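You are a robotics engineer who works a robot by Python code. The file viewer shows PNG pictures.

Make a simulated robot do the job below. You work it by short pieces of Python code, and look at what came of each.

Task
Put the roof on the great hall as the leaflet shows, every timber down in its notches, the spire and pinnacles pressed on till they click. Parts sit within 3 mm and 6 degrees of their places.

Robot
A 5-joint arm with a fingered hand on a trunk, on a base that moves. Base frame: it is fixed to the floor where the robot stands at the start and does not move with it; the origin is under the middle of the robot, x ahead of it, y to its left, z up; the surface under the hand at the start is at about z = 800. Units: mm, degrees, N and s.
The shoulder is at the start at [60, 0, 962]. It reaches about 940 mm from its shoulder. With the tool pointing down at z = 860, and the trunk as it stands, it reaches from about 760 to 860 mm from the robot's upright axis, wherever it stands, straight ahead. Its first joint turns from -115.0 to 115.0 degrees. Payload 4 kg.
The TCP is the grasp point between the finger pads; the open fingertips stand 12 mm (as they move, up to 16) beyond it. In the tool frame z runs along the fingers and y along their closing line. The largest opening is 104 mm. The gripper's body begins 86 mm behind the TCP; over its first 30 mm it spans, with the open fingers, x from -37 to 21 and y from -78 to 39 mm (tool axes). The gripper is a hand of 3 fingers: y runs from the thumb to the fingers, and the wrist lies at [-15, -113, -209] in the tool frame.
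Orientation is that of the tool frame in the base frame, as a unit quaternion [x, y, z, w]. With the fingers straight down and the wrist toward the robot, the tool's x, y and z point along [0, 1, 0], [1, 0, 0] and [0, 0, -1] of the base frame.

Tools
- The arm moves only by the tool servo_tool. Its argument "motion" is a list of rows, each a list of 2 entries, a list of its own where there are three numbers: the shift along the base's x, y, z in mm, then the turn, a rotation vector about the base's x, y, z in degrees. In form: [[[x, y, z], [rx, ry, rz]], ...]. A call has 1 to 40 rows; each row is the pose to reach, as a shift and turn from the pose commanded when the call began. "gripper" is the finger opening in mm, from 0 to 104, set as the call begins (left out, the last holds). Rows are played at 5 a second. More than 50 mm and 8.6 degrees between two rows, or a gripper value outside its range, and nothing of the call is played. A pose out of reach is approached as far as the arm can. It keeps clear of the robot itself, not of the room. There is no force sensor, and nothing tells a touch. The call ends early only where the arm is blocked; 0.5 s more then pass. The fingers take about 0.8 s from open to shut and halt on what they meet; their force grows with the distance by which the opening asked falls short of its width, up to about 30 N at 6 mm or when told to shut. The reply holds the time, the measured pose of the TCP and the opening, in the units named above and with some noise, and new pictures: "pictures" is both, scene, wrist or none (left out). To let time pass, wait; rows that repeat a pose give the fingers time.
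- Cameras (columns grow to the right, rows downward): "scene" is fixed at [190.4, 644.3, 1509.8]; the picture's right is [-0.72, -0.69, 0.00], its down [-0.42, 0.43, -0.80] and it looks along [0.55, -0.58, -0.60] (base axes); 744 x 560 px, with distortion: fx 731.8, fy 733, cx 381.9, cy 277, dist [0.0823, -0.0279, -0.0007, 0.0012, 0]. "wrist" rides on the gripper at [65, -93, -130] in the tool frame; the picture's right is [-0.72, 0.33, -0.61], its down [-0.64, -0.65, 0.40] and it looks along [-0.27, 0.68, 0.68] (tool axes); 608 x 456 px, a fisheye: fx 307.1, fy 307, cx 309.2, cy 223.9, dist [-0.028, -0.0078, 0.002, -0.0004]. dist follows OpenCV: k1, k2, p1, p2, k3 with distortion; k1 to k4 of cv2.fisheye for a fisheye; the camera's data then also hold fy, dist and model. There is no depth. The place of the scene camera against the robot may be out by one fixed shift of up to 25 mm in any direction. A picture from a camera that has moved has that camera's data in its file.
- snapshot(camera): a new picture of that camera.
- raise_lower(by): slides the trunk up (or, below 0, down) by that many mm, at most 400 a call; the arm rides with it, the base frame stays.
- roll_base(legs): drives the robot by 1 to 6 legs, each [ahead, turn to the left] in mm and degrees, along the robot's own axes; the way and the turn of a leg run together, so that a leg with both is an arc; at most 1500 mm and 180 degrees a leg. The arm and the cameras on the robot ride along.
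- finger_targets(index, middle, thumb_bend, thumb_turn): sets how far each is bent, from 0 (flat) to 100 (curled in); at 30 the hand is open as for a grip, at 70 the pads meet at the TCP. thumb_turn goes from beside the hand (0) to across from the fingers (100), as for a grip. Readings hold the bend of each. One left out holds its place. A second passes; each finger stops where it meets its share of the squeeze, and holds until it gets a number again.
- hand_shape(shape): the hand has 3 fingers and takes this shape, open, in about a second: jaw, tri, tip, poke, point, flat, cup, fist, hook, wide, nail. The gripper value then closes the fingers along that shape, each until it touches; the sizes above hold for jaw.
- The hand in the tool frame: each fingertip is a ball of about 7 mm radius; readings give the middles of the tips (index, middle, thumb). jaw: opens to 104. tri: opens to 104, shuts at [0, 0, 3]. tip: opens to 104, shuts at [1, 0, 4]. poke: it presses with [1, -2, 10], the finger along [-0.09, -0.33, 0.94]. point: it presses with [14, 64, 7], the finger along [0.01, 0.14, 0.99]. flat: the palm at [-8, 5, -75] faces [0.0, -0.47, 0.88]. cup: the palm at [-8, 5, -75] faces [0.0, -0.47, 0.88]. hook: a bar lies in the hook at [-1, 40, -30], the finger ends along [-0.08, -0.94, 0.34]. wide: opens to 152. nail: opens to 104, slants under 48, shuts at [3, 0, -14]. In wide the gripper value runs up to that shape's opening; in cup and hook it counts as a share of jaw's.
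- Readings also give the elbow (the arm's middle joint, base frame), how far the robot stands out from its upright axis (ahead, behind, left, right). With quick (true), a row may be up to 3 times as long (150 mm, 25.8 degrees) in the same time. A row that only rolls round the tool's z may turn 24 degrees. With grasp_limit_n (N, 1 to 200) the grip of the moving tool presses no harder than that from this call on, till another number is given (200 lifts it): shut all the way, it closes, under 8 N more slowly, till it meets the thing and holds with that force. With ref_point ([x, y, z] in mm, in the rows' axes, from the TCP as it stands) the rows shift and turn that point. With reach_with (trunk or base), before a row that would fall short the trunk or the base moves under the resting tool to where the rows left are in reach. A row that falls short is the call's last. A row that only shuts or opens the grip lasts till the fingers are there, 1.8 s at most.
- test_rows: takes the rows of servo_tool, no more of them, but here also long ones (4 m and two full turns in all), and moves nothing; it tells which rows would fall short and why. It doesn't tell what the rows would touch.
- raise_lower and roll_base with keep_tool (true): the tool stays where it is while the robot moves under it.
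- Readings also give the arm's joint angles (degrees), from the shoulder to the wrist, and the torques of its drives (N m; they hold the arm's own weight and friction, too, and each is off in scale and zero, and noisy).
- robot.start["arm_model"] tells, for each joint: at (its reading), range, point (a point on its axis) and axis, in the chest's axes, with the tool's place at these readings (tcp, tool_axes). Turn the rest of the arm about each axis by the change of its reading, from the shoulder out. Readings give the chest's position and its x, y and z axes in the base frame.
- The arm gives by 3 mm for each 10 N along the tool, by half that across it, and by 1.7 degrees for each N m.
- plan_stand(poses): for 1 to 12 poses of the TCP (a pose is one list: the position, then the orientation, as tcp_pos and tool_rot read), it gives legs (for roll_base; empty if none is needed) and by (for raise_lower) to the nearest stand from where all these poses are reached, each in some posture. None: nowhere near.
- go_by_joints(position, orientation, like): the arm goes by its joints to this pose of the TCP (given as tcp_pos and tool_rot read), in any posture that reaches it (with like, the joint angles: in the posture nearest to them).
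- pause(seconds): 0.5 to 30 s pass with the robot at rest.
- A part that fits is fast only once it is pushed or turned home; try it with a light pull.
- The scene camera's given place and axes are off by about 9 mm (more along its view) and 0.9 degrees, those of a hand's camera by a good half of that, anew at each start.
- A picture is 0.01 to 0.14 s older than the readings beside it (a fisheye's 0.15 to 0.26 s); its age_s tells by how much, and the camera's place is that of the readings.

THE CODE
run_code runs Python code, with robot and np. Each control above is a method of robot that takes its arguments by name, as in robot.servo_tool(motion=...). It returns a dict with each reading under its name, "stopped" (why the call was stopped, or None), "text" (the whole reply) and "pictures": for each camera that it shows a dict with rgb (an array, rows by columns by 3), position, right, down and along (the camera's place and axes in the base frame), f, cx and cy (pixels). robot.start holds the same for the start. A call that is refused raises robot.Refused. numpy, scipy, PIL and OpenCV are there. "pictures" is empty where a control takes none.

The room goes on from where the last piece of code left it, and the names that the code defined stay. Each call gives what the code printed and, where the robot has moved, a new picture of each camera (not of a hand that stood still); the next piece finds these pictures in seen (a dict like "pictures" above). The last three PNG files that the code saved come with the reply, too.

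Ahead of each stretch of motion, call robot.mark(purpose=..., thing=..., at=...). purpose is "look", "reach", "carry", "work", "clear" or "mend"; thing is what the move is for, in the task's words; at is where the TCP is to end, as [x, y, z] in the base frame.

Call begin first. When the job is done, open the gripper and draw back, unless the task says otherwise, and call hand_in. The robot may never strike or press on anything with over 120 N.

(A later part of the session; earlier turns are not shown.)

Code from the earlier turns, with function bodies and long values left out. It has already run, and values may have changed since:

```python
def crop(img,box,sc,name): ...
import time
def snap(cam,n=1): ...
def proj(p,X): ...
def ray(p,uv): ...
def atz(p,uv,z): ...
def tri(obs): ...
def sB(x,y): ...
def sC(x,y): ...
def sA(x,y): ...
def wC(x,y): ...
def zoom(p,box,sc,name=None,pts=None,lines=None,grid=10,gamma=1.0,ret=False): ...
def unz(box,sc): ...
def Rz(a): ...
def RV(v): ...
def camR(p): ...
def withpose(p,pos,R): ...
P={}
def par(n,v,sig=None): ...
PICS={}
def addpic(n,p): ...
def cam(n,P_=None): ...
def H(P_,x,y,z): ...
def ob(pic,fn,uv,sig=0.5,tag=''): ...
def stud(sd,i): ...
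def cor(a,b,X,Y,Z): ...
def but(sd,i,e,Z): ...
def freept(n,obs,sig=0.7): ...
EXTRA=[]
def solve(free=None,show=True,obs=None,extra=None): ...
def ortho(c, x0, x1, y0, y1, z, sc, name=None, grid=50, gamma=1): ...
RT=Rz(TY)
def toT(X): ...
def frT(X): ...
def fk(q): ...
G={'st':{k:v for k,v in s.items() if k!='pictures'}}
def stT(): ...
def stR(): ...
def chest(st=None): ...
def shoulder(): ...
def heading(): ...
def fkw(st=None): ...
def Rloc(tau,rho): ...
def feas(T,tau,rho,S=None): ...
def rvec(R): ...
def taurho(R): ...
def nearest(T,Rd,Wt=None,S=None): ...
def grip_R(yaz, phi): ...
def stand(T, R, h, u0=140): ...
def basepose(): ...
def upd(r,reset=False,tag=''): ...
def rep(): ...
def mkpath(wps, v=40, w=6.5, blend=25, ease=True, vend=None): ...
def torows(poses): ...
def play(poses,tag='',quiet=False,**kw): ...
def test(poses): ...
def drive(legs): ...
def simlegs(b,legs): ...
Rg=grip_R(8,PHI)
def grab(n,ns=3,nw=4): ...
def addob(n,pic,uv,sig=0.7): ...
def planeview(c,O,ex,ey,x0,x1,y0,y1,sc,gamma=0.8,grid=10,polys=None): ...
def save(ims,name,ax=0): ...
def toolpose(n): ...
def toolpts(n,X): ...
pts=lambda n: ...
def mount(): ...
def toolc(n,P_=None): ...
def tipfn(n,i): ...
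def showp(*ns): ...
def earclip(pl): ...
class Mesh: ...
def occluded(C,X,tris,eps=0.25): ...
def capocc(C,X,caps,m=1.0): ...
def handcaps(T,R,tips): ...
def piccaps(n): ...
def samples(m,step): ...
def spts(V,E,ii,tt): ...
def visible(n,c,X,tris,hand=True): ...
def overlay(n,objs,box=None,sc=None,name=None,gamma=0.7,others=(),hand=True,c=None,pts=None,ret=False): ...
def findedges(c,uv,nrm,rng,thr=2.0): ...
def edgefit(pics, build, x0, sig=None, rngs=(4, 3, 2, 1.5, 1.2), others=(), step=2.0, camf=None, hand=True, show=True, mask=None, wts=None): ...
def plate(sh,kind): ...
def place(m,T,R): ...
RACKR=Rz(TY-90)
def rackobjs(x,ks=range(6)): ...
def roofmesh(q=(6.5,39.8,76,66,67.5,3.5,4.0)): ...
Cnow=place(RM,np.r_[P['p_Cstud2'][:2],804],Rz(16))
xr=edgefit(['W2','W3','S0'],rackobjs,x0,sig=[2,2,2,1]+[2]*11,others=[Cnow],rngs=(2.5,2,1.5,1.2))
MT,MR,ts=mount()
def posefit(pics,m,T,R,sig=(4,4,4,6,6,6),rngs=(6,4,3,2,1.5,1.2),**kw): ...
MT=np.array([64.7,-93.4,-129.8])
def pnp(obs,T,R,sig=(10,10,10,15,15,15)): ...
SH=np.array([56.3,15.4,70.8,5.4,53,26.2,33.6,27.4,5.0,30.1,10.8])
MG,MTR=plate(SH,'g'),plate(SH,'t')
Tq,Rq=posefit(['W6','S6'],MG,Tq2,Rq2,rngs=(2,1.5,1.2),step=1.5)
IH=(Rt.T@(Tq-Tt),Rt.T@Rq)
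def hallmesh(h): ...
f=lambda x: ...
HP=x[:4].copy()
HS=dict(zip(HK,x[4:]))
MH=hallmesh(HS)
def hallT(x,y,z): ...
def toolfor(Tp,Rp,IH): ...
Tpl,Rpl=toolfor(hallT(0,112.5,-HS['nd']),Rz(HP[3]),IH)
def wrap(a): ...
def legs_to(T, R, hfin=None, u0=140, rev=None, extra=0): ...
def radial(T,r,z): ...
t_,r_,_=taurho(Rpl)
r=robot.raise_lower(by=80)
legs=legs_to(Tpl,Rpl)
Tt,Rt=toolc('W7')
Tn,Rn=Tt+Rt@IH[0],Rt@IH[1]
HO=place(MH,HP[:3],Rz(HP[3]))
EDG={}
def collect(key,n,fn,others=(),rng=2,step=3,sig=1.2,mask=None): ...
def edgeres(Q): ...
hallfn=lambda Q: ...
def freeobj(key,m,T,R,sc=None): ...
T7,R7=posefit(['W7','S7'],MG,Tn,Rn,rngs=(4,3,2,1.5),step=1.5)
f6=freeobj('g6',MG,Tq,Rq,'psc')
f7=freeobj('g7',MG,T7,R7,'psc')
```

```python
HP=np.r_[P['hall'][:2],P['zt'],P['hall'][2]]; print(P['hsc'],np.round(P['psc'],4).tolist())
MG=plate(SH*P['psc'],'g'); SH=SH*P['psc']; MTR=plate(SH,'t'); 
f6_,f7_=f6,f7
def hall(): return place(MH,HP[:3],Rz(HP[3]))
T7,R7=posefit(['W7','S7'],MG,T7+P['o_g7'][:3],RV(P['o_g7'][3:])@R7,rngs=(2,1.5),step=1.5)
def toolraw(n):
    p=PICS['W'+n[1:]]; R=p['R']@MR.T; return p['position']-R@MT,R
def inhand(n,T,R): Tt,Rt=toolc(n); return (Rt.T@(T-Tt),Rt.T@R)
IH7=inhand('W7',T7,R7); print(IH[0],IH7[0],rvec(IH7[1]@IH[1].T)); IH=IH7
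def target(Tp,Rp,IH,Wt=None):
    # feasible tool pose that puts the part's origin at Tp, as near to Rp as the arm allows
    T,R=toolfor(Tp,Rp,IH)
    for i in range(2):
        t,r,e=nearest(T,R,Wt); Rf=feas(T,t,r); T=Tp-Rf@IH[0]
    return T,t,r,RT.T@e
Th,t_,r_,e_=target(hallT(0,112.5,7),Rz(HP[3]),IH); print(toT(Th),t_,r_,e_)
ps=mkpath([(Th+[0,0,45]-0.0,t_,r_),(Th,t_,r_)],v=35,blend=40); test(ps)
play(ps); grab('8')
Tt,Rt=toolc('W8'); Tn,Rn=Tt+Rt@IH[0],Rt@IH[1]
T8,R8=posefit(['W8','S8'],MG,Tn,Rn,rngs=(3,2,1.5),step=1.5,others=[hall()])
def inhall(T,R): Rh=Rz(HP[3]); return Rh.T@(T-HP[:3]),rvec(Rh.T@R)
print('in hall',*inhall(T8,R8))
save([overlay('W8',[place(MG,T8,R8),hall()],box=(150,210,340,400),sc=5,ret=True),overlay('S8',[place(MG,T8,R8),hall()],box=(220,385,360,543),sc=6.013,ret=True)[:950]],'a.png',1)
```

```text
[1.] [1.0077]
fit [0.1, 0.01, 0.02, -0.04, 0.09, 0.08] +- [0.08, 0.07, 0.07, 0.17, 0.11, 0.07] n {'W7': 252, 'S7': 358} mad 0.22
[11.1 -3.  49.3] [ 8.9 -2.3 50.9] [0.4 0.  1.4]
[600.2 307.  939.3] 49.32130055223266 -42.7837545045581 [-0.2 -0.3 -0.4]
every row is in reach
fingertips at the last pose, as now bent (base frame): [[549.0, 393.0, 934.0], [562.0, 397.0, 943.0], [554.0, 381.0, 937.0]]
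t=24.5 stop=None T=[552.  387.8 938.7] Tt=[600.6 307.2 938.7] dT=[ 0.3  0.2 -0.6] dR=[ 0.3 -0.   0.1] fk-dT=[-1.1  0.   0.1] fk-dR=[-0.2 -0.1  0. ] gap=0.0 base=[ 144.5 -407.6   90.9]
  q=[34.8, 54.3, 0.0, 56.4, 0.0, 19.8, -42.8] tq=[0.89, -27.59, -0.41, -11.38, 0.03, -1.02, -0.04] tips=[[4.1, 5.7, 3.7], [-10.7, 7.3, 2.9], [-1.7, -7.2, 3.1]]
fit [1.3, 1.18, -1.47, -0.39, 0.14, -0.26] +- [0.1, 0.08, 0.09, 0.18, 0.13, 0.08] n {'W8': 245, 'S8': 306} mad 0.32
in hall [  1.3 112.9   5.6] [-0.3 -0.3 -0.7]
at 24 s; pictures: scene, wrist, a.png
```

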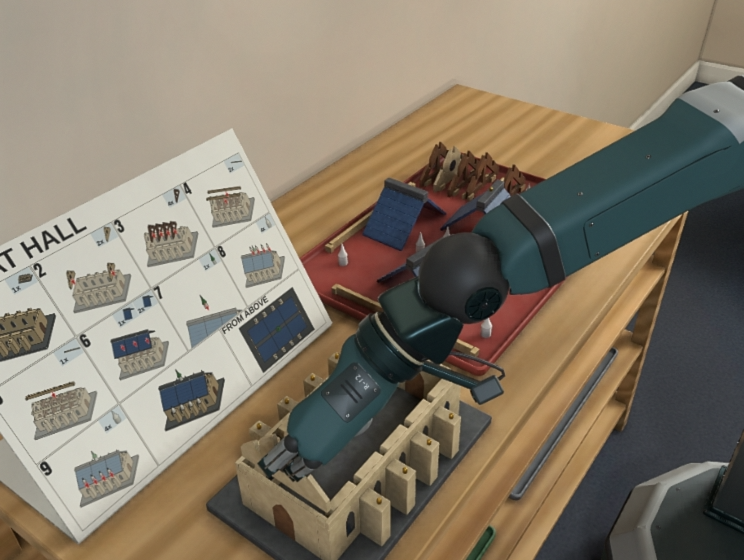

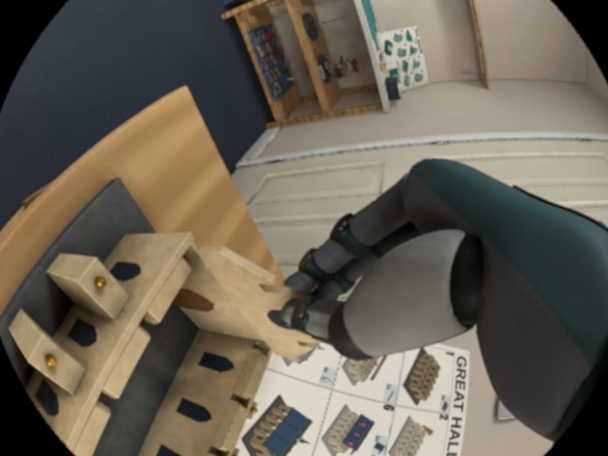

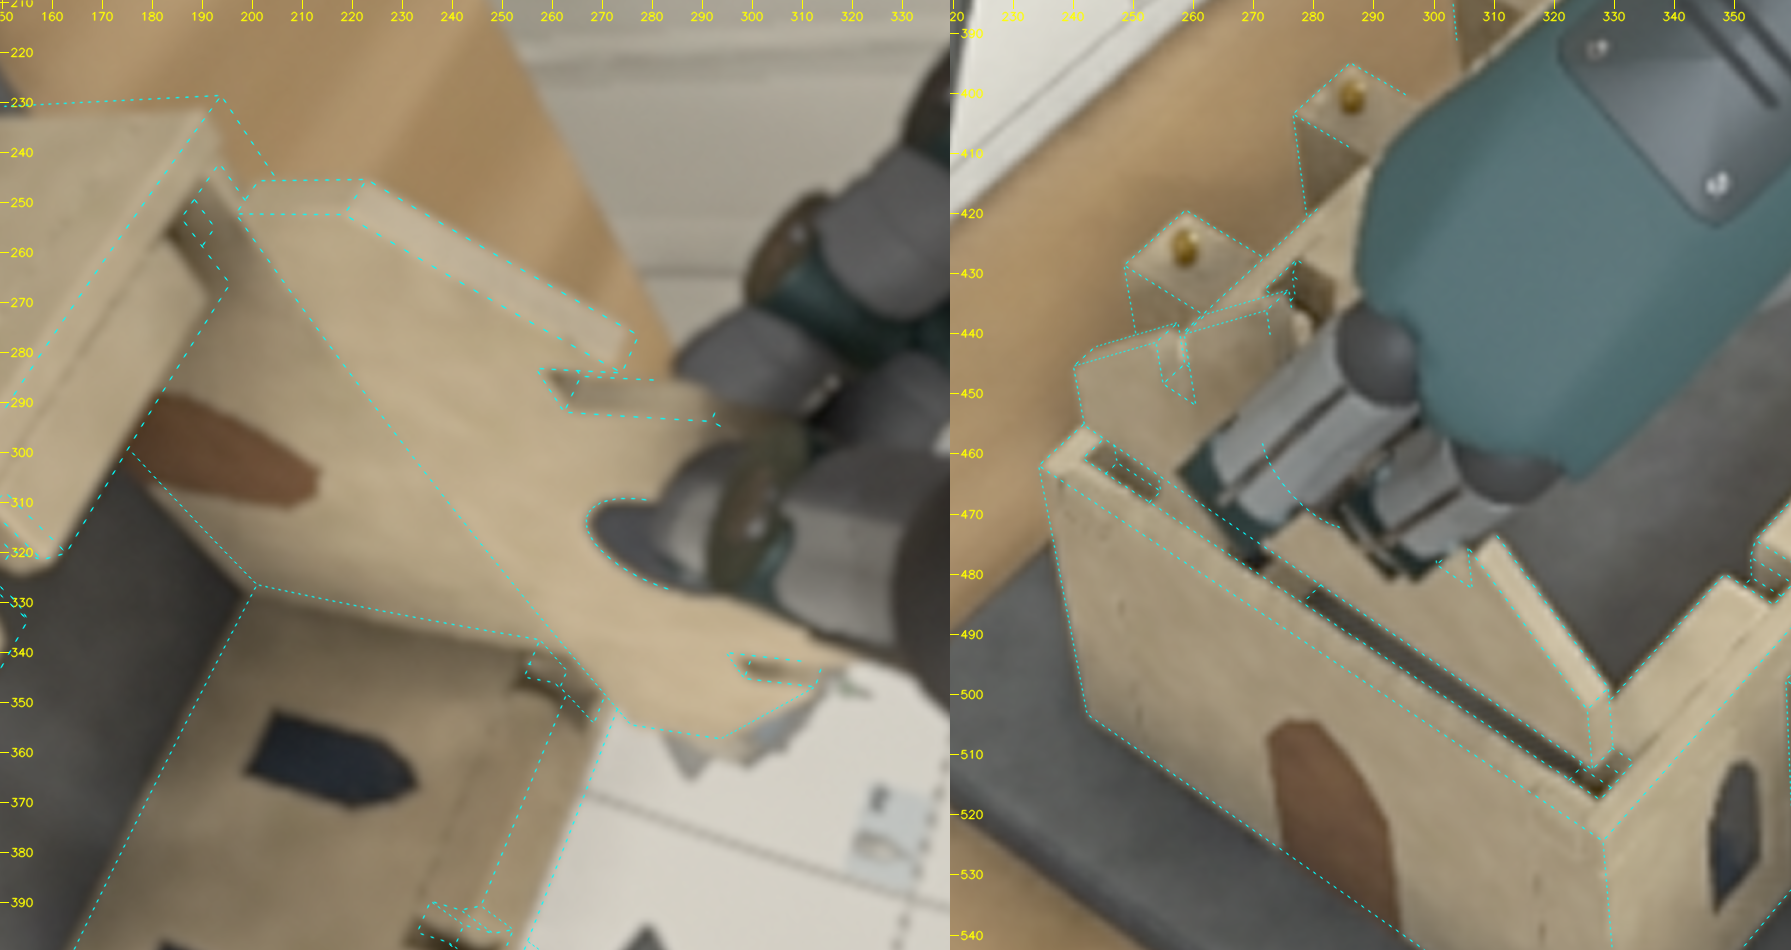

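```python
MG0=plate(SH/P['psc'],'g')
f6=(lambda Q,T=Tq.copy(),R=Rq.copy():(MG0,(MG0.V*Q['psc'])@(RV(Q['o_g6'][3:])@R).T+T+Q['o_g6'][:3]))
P['o_g7'][:]=0; f7=freeobj('g7',MG0,T7,R7,'psc'); f8=freeobj('g8',MG0,T8,R8,'psc')
for n in('W4','W5'): 
    for k in('e_t','e_r'): pass
for it,rng in enumerate((6,4,2.5,1.5)):
    collect('hall','W8',hallfn,[f8(P)],rng=rng,step=2)
    if it!=1:
        for n in('S0','W0','W1'): collect('hall',n,hallfn,rng=min(rng,2))
        collect('hall','W7',hallfn,[f7(P)],rng=min(rng,2))
        for n in('W6','S6'): collect('g6',n,f6,rng=min(rng,2),step=2)
        for n in('W7','S7'): collect('g7',n,f7,rng=min(rng,2),step=2)
        for n in('W8','S8'): collect('g8',n,f8,[hallfn(P)],rng=min(rng,2),step=2)
    solve(show=False)
showp('s_t','s_r','w_t','w_r','hall','pitch','zt','o_g8',*[k for k in P if k.startswith('e_') and k[-1] not in'45']); print(np.round([P['hsc'][0],P['psc'][0]],4).tolist())
HP=np.r_[P['hall'][:2],P['zt'],P['hall'][2]]
T8b,R8b=T8+P['o_g8'][:3],RV(P['o_g8'][3:])@R8; print('in hall',*inhall(T8b,R8b))
save([overlay('W8',[f8(P),hallfn(P)],box=(0,200,340,456),sc=4.5,ret=True)],'a.png',1)
```

```text
s_t [-8.46, 1.83, -16.63]
s_r [-0.64, -0.45, 0.22]
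w_t [-0.56, -6.56, 14.25]
w_r [-0.05, 0.15, -0.45]
hall [585.53, 277.22, 7.94]
pitch [44.98]
zt [884.21]
o_g8 [-1.25, -0.49, 2.2, 0.03, 0.14, 0.39]
e_tW0 [0.19, -0.24, -0.46]
e_rW0 [-0.0, 0.01, -0.05]
e_tW1 [-0.13, 0.2, 0.14]
e_rW1 [-0.03, 0.03, -0.01]
e_tW2 [0.0, -0.2, -0.19]
e_rW2 [-0.15, 0.1, -0.1]
e_tW3 [-0.19, 0.24, -0.08]
e_rW3 [0.04, 0.1, 0.06]
e_tW6 [0.03, 0.05, -0.02]
e_rW6 [0.04, -0.0, 0.01]
e_tW7 [-0.1, -0.57, 0.41]
e_rW7 [0.06, -0.08, -0.1]
e_tW8 [0.21, 0.52, 0.17]
e_rW8 [0.1, -0.01, 0.06]
[0.9971, 1.0037]
in hall [  0.3 113.9   7.7] [-0.2 -0.1 -0.4]
at 24 s; pictures: a.png
```

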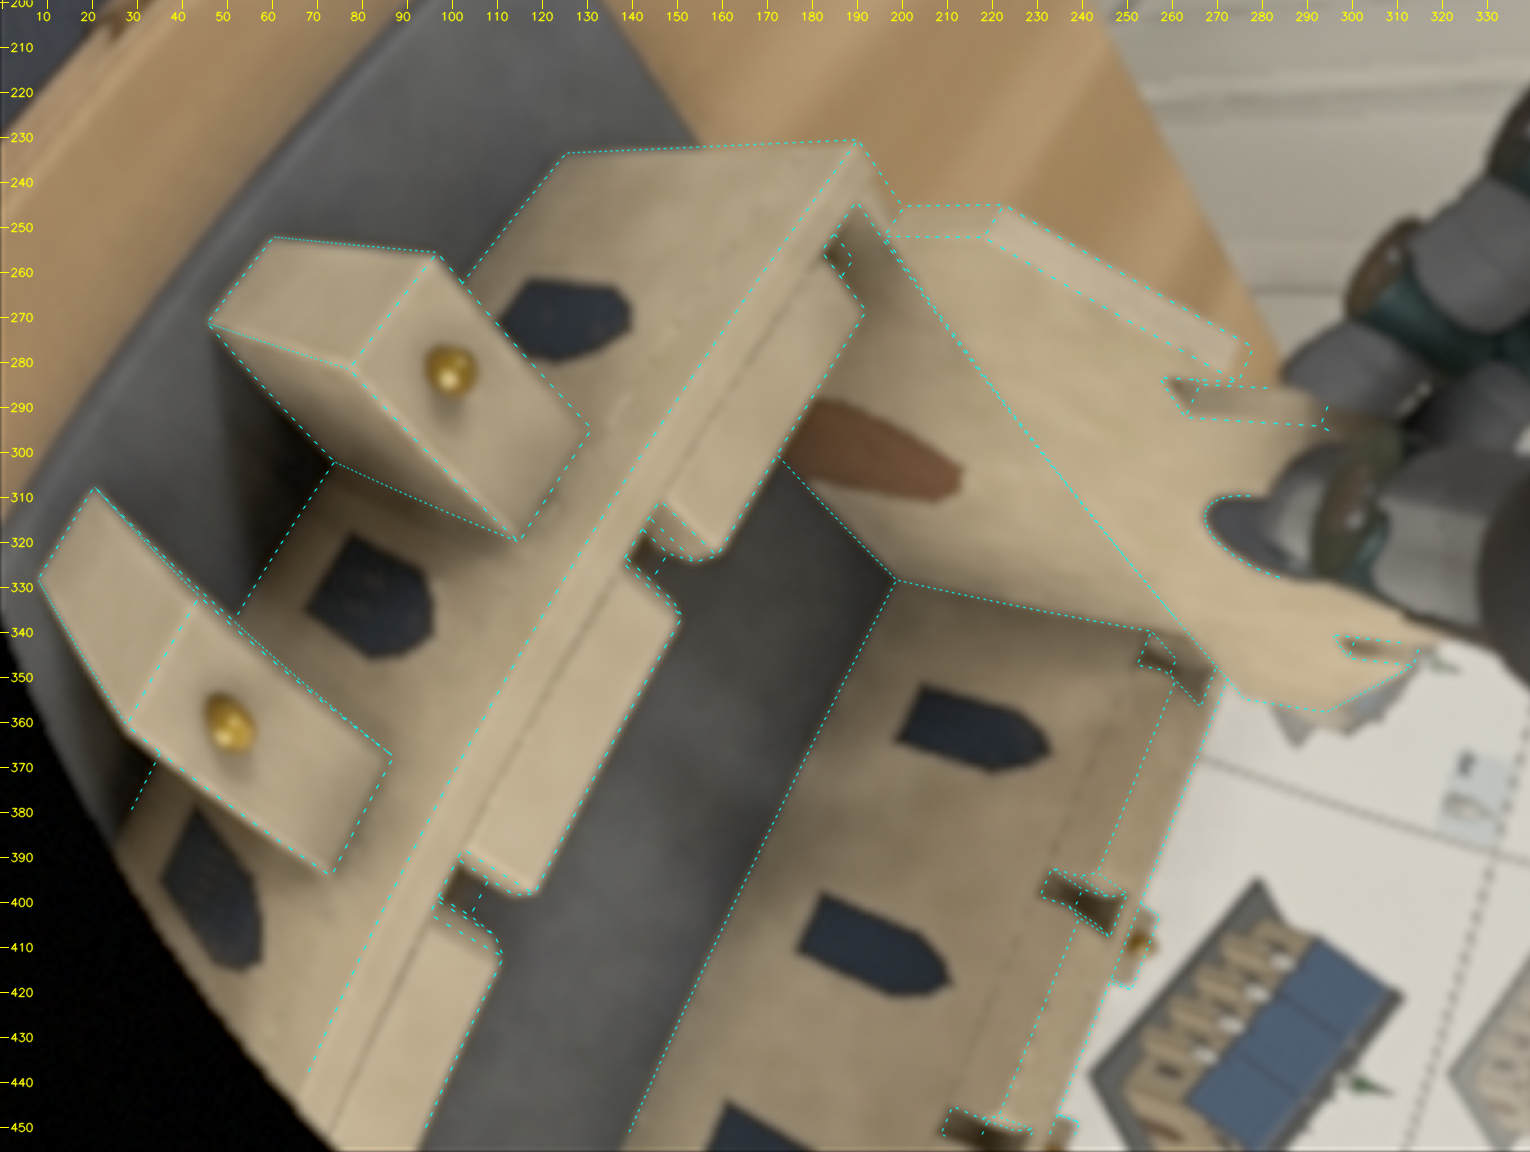

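```python
MH=hallmesh(HS); MH.V*=P['hsc']; MH1=hallmesh(HS); hallfn=lambda Q:(MH1,(MH1.V*Q['hsc'])@Rz(Q['hall'][2]).T+np.r_[Q['hall'][:2],Q['zt']])
SH=SH/1.0077*P['psc']; MG=plate(SH,'g'); MTR=plate(SH,'t')
def shiftto(d,**kw):
    t,r,_=taurho(G['R']); return (G['T']+np.array(d),t,r)
Rh=Rz(HP[3]); p8,_=inhall(T8b,R8b)
d0=Rh@np.array([-p8[0],112.5-p8[1],0])
ps=mkpath([shiftto(d0+[0,0,-3]),shiftto(d0+[0,0,-7.7-8.6])],v=5,blend=3); print(len(ps))
play(ps); grab('9')
def relfit(n,m,T,R,others=(),rngs=(3,2,1.5),show=True,sig=(2,2,2,3,3,3),pics=None,step=1.5):
    # fit the wrist picture's small pose error on the hall, then the part in both pictures
    w='W'+n; base=cam(w); Rb=camR(base)
    def cf(nn,x): return withpose(base,base['position']+x[:3],RV(x[3:])@Rb)
    x=edgefit([w],lambda x:[hall()],np.zeros(6),sig=[1,1,1,.15,.15,.15],rngs=(3,2,1.5),others=[place(m,T,R)]+list(others),camf=cf,step=2.5,show=False)
    P['e_t'+w]=P['e_t'+w]+x[:3]; P['e_r'+w]=P['e_r'+w]+x[3:]
    T,R=posefit(pics or [w,'S'+n],m,T+x[:3],R,rngs=rngs,step=step,others=[hall()]+list(others),sig=sig,show=show)
    if show: print('cam err',np.round(x,2).tolist(),'in hall',*inhall(T,R))
    return T,R
IH=inhand('W8',T8b,R8b)
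def held(n,IH): Tt,Rt=toolc('W'+n); return Tt+Rt@IH[0],Rt@IH[1]
print('rigid',*inhall(*held('9',IH)))
T9,R9=relfit('9',MG,*held('9',IH))
save([overlay('W9',[place(MG,T9,R9),hall()],box=(170,210,340,400),sc=5,ret=True),overlay('S9',[place(MG,T9,R9),hall()],box=(220,400,360,558),sc=6.013,ret=True)[:950]],'a.png',1)
```

```text
5
t=25.8 stop=None T=[552.1 387.2 924.5] Tt=[600.6 306.6 924.5] dT=[0.6 1.1 1.5] dR=[ 0.1 -0.1  0. ] fk-dT=[-1.6 -0.4 -0. ] fk-dR=[0.1 0.1 0.1] gap=0.0 base=[ 144.5 -407.7   90.9]
  q=[34.8, 55.0, 0.0, 57.5, 0.0, 18.0, -42.8] tq=[1.15, -26.35, -0.37, -11.24, 0.02, -0.83, -0.02] tips=[[4.1, 5.7, 3.7], [-10.4, 7.4, 4.6], [-0.2, -7.1, 3.1]]
rigid [ -1.1 112.5  -7.8] [-0.4 -0.1 -0.3]
fit [0.5, 0.37, -0.23, 0.99, 0.05, 0.12] +- [0.1, 0.1, 0.1, 0.2, 0.14, 0.08] n {'W9': 223, 'S9': 205} mad 0.27
cam err [1.08, 0.23, 0.59, -0.05, -0.09, -0.15] in hall [  0.5 112.8  -7.5] [ 0.6 -0.2 -0.2]
at 26 s; pictures: scene, wrist, a.png
```

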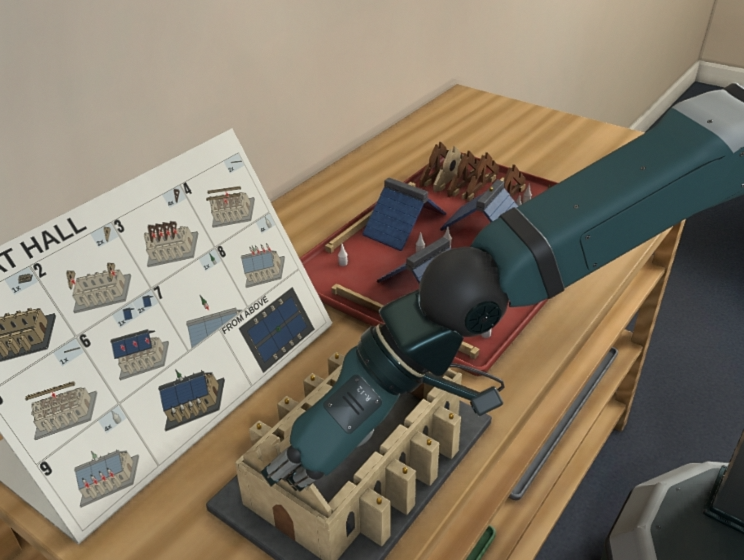

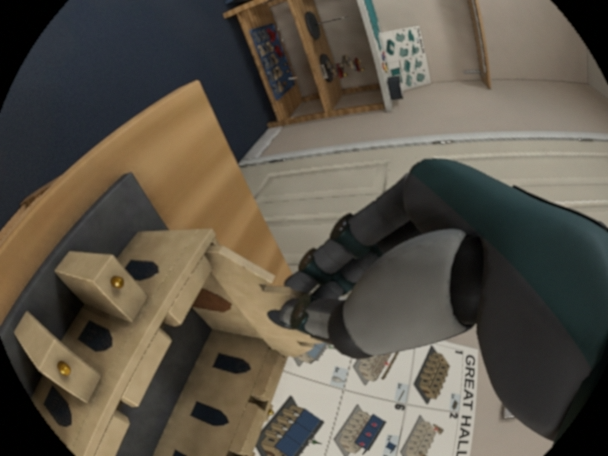

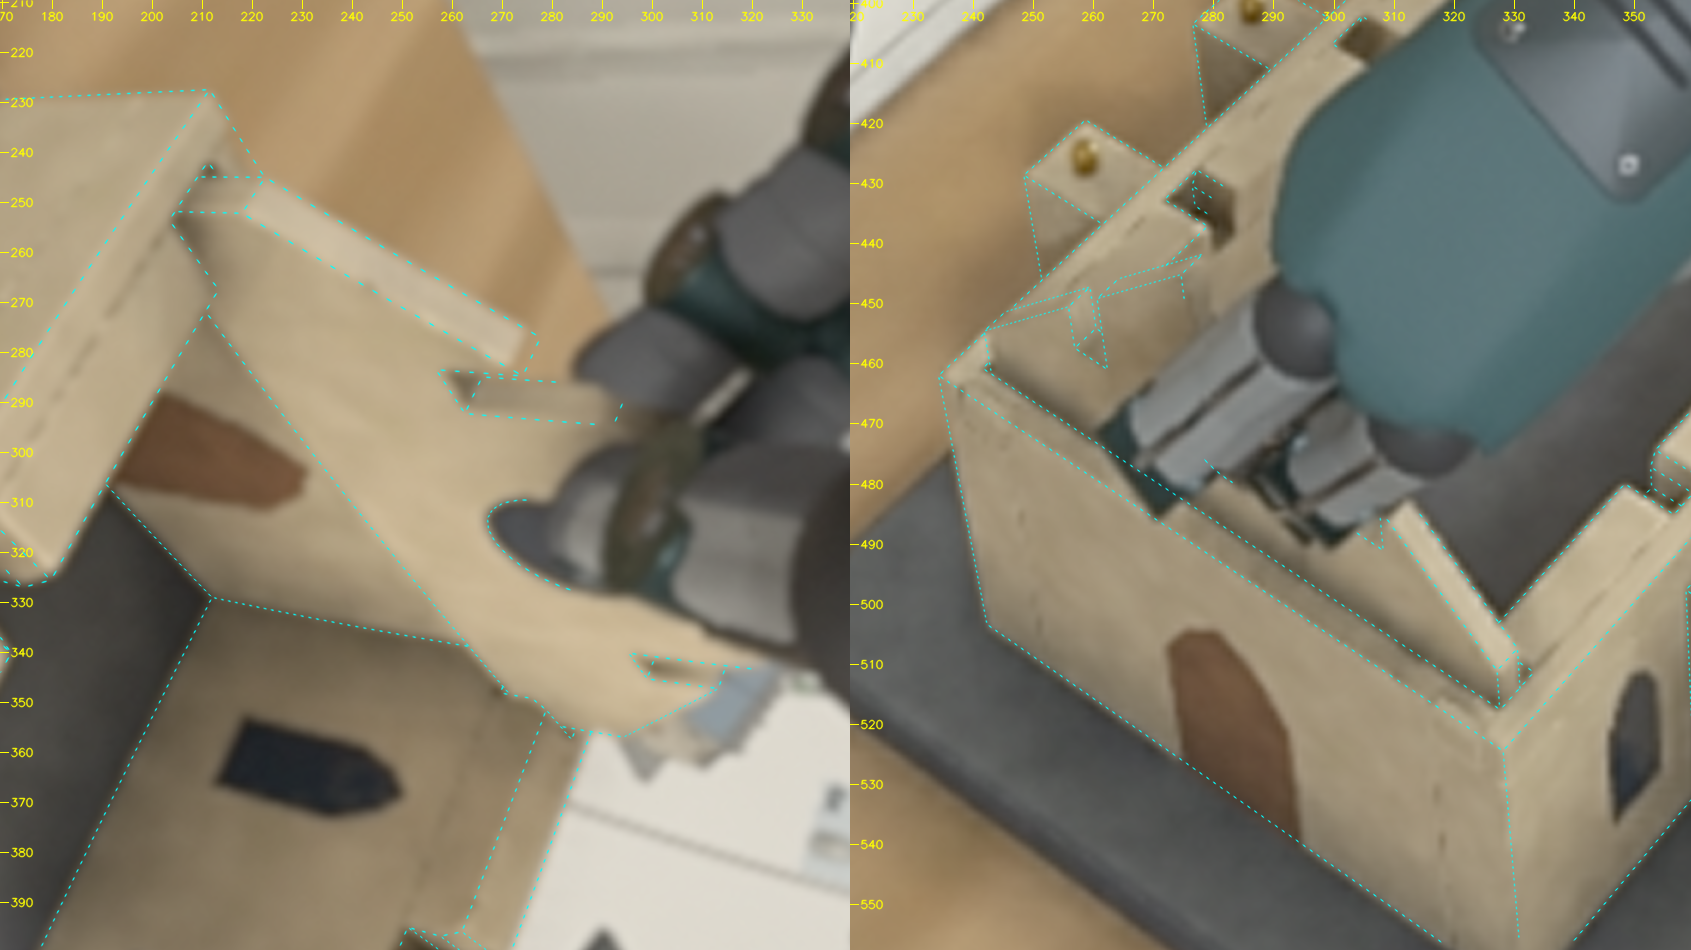

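```python
def release_back(open_=15,r=590,z=1020,back=38,**kw):
    t,ro,_=taurho(G['R']); zt=G['R'][:,2]; T0_=G['T'].copy(); Te=radial(T0_,r,z)
    tg,rg,_=taurho(Rg)
    ps=[(T0_,G['R'])]*2+mkpath([(T0_-zt*back,t,ro),(radial(T0_-zt*back,np.linalg.norm((T0_-shoulder())[:2])-70,T0_[2]+back+30),t,ro),(Te,tg,rg)],v=36,blend=24)
    return play(ps,gripper=open_,**kw)
robot.mark(purpose='clear',thing='gable',at=radial(G['T'],590,1020).tolist())
release_back(); grab('10')
Tg1,Rg1=relfit('10',MG,hallT(0,112.5,-8.3),Rz(HP[3]))
save([overlay('W10',[place(MG,Tg1,Rg1)],box=(200,160,330,290),sc=7,ret=True),overlay('S10',[place(MG,Tg1,Rg1)],box=(220,410,350,540),sc=7,ret=True)],'a.png',1)
```

```text
t=29.1 stop=None T=[ 458.7  201.1 1019.3] Tt=[ 482.2  135.3 1019.3] dT=[ 0.9 -0.6 -0.7] dR=[-0.1 -0.2  0.2] fk-dT=[-1.1  1.2  0.4] fk-dR=[0.1 0.  0.1] gap=15.6 base=[ 144.6 -407.6   90.9]
  q=[34.4, 14.6, 0.0, 106.9, 0.0, 11.9, -44.6] tq=[-0.27, -16.62, -0.34, -9.99, 0.05, -0.75, 0.06] tips=[[6.4, 14.0, 4.9], [-10.6, 13.6, 4.5], [-0.3, -15.8, 3.4]]
fit [0.48, -0.4, -1.61, 0.37, -0.44, 0.06] +- [0.15, 0.19, 0.19, 0.28, 0.29, 0.17] n {'W10': 149, 'S10': 359} mad 0.23
cam err [0.03, 0.64, 0.68, 0.29, -0.18, 0.03] in hall [  0.5 112.7  -9.2] [ 0.3 -0.5  0.1]
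at 29 s; pictures: scene, wrist, a.png
```

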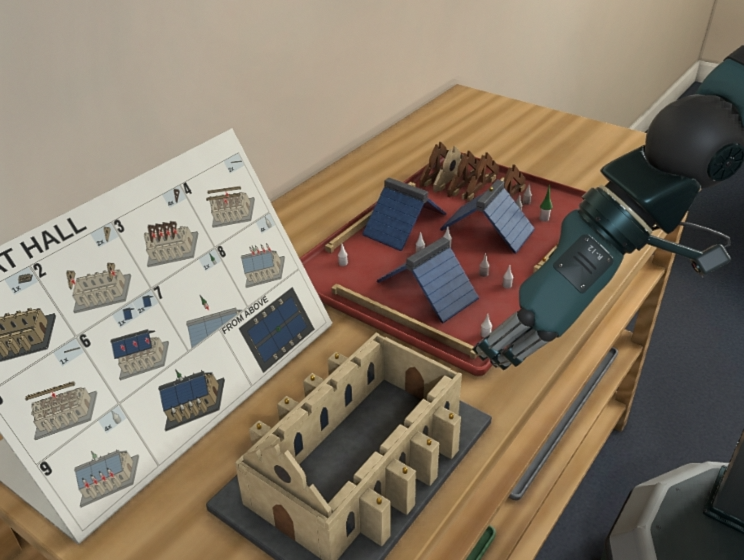

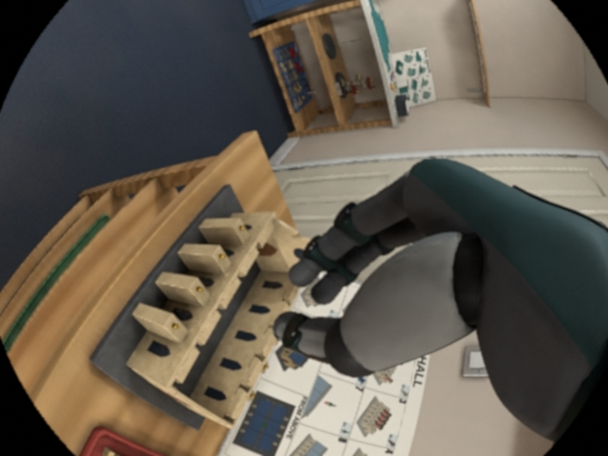

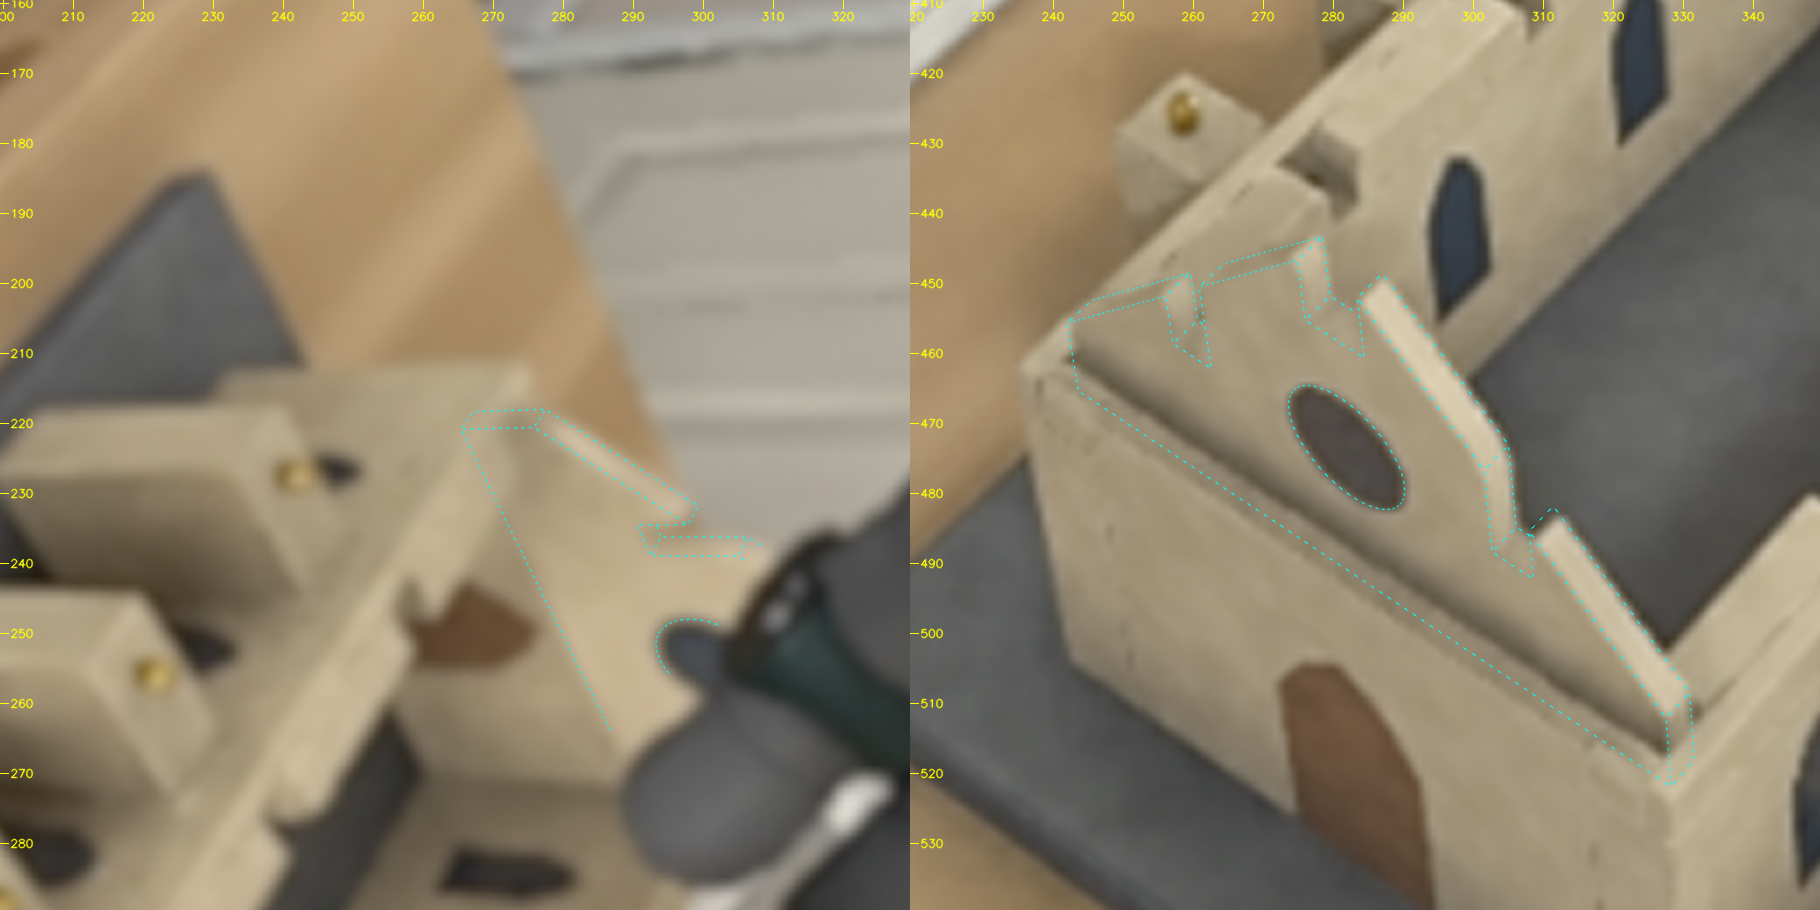

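```python
DONE=[place(MG,Tg1,Rg1)]
def rackT(k): return frT(xr[:3])+Rz(xr[3])@RACKR@[0,30*(k-1),0]
xr=edgefit(['W2','W3','S0'],lambda x:rackobjs(np.r_[x,SH]),xr[:4],sig=[2,2,2,1],others=[Cnow],rngs=(2.5,2,1.5,1.2))
RK=Rz(xr[3])@RACKR
ob_=rackobjs(np.r_[xr,SH])
save([overlay(n,ob_[2:4],box=(230,170,370,310),sc=4.5,ret=True,others=[Cnow]+ob_[:2]) for n in('W3','W4','W5')],'a.png',1)
save([overlay(n,ob_[2:],box=(410,135,520,215),sc=7,ret=True,others=[Cnow],hand=False) for n in('S3','S5','S10')],'b.png',0)
```

```text
fit [782.41, -422.07, 805.98, 0.29] +- [0.06, 0.09, 0.08, 0.04] n {'W2': 1379, 'W3': 666, 'S0': 1140} mad 0.29
at 29 s; pictures: a.png, b.png
```

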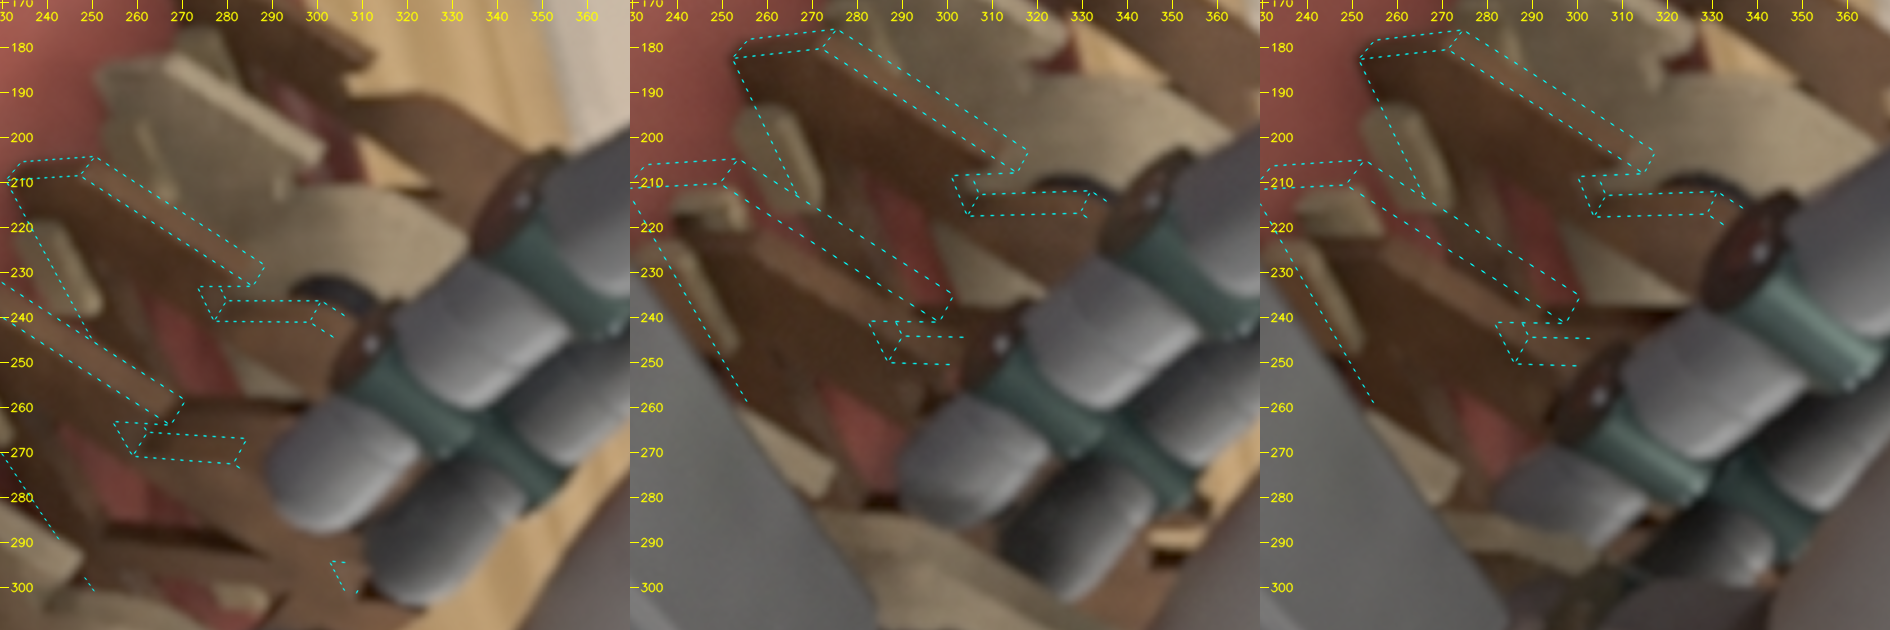

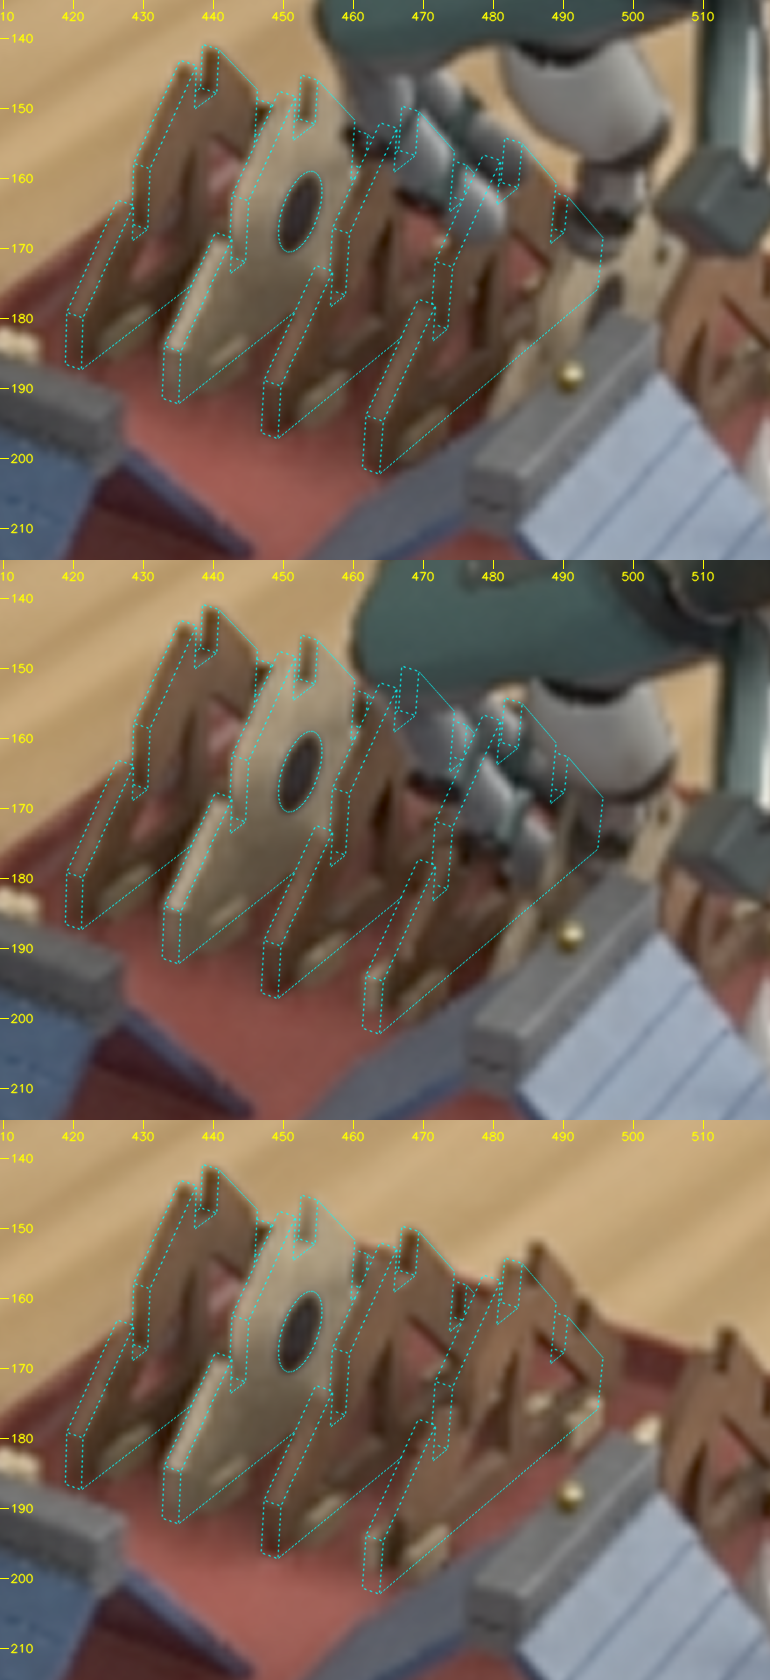

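```python
GL=np.array([-17,0,49.5]); RgP=RACKR.T@Rg   # tool in the plate frame
def pick_pose(Tp,Rp): return Tp+Rp@GL,Rp@RgP
Tk,Rk=pick_pose(rackT(4),RK)
robot.mark(purpose='reach',thing='gable',at=Tk.tolist())
drive(legs_to(Tk,Rk,hfin=0,u0=145))
t_,r_,e_=nearest(Tk,Rk); print(e_); zk=Rk[:,2]
ps=mkpath([(Tk-zk*75,t_,r_),(Tk-zk*36,t_,r_)],v=36,blend=30); test(ps+[(Tk,ps[-1][1])])
```

```text
legs [[0.0, -0.9], [464.3, 0.0], [0.0, -89.9]] -> [145.   56.7   0. ] (np.float64(664.9379559341799), np.float64(-33.675746769393804))
t=36.0 stop=None T=[ 711.9 -201.8 1019.3] Tt=[ 676.9 -298.9 1019.3] dT=[0. 0. 0.] dR=[-0.1 -0.2  0.1] fk-dT=[ 1.6 -0.7  0.3] fk-dR=[ 0.1  0.2 -0.1] gap=15.6 base=[147.   56.2  -1.2]
  q=[34.4, 14.6, 0.0, 106.9, 0.0, 12.0, -44.6] tq=[0.35, -15.59, -0.3, -10.53, 0.05, -0.89, 0.01] tips=[[6.4, 14.0, 4.9], [-10.6, 13.6, 4.5], [-0.3, -15.8, 3.4]]
[ 0. -0.  0.]
every row is in reach
fingertips at the last pose, as now bent (base frame): [[934.0, -274.0, 850.0], [936.0, -289.0, 858.0], [905.0, -284.0, 854.0]]
at 36 s; pictures: scene, wrist
```

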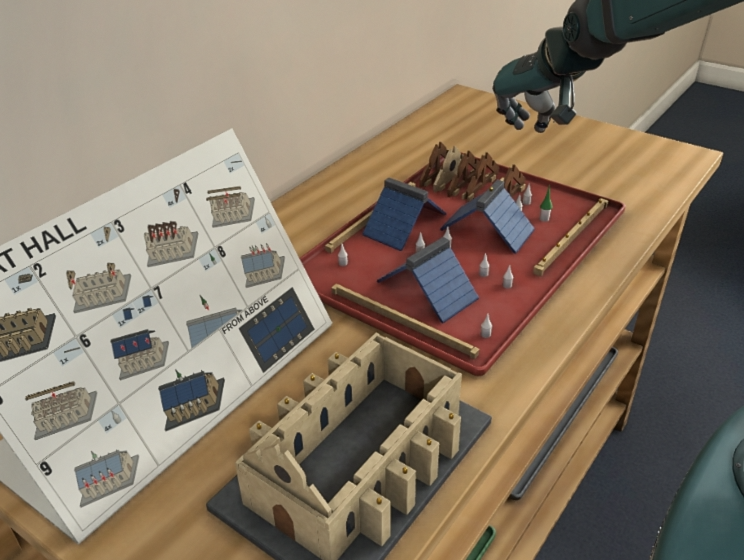

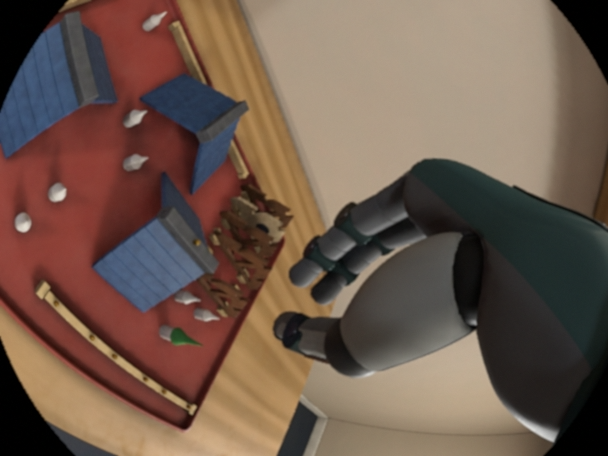

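```python
grab('11',ns=2,nw=3)
play(ps,gripper=11.5); grab('12',ns=2,nw=3)
RACK={k:(rackT(k),RK) for k in(0,2,3,4,5)}
def rm(k): return MG if k in(1,4) else MTR
RACK[2]=posefit(['S10','W11'],MTR,rackT(2)+RK@[8,0,0],RK,sig=(4,4,.5,1,1,1),rngs=(4,3,2,1.5),others=[Cnow]+[place(rm(k),*RACK[k]) for k in(0,3,4)])
print(toT(RACK[2][0]))
def rackall(): return [place(rm(k),*RACK[k]) for k in RACK]
def camfix(n,objs,others=(),rngs=(4,3,2,1.5),sig=(1.2,1.2,1.2,.15,.15,.15),step=2):
    w='W'+n; base=cam(w); Rb=camR(base)
    x=edgefit([w],lambda x:objs,np.zeros(6),sig=sig,rngs=rngs,others=others,camf=lambda nn,x:withpose(base,base['position']+x[:3],RV(x[3:])@Rb),step=step)
    P['e_t'+w]=P['e_t'+w]+x[:3]; P['e_r'+w]=P['e_r'+w]+x[3:]
    T,R=toolc(w); print('tool-cmd',T-PICS[w]['cmd'][0],rvec(R@PICS[w]['cmd'][1].T)); return T-PICS[w]['cmd'][0]
off=camfix('12',rackall(),[Cnow])
overlay('W12',rackall(),name='a.png',others=[Cnow])
```

```text
t=38.1 stop=None T=[ 918.1 -261.6  887.3] Tt=[ 872.8 -386.8  887.3] dT=[ 0.6 -0.4  0.8] dR=[-0.1  0.1  0.2] fk-dT=[ 2.3 -0.1  0.4] fk-dR=[-0.1 -0.2  0.1] gap=13.1 base=[147.   56.1  -1.2]
  q=[31.3, 60.1, 0.0, 52.8, 0.0, 20.4, -44.6] tq=[0.49, -28.18, -0.33, -10.55, 0.04, -0.9, -0.04] tips=[[6.9, 12.2, 3.4], [-11.3, 12.8, 3.9], [-0.3, -14.2, 2.9]]
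fit [-1.05, -0.61, 0.56, 0.48, -0.1, -0.49] +- [0.5, 0.7, 0.43, 0.46, 0.43, 0.32] n {'S10': 254, 'W11': 207} mad 0.47
[ 811.3 -430.4  806.5]
fit [-1.08, -0.49, 2.54, -0.04, 0.03, -0.15] +- [0.21, 0.27, 0.28, 0.1, 0.07, 0.05] n {'W12': 800} mad 0.43
tool-cmd [ 0.2 -0.5  2. ] [-0.1 -0.1  0. ]
at 38 s; pictures: scene, wrist, a.png
```

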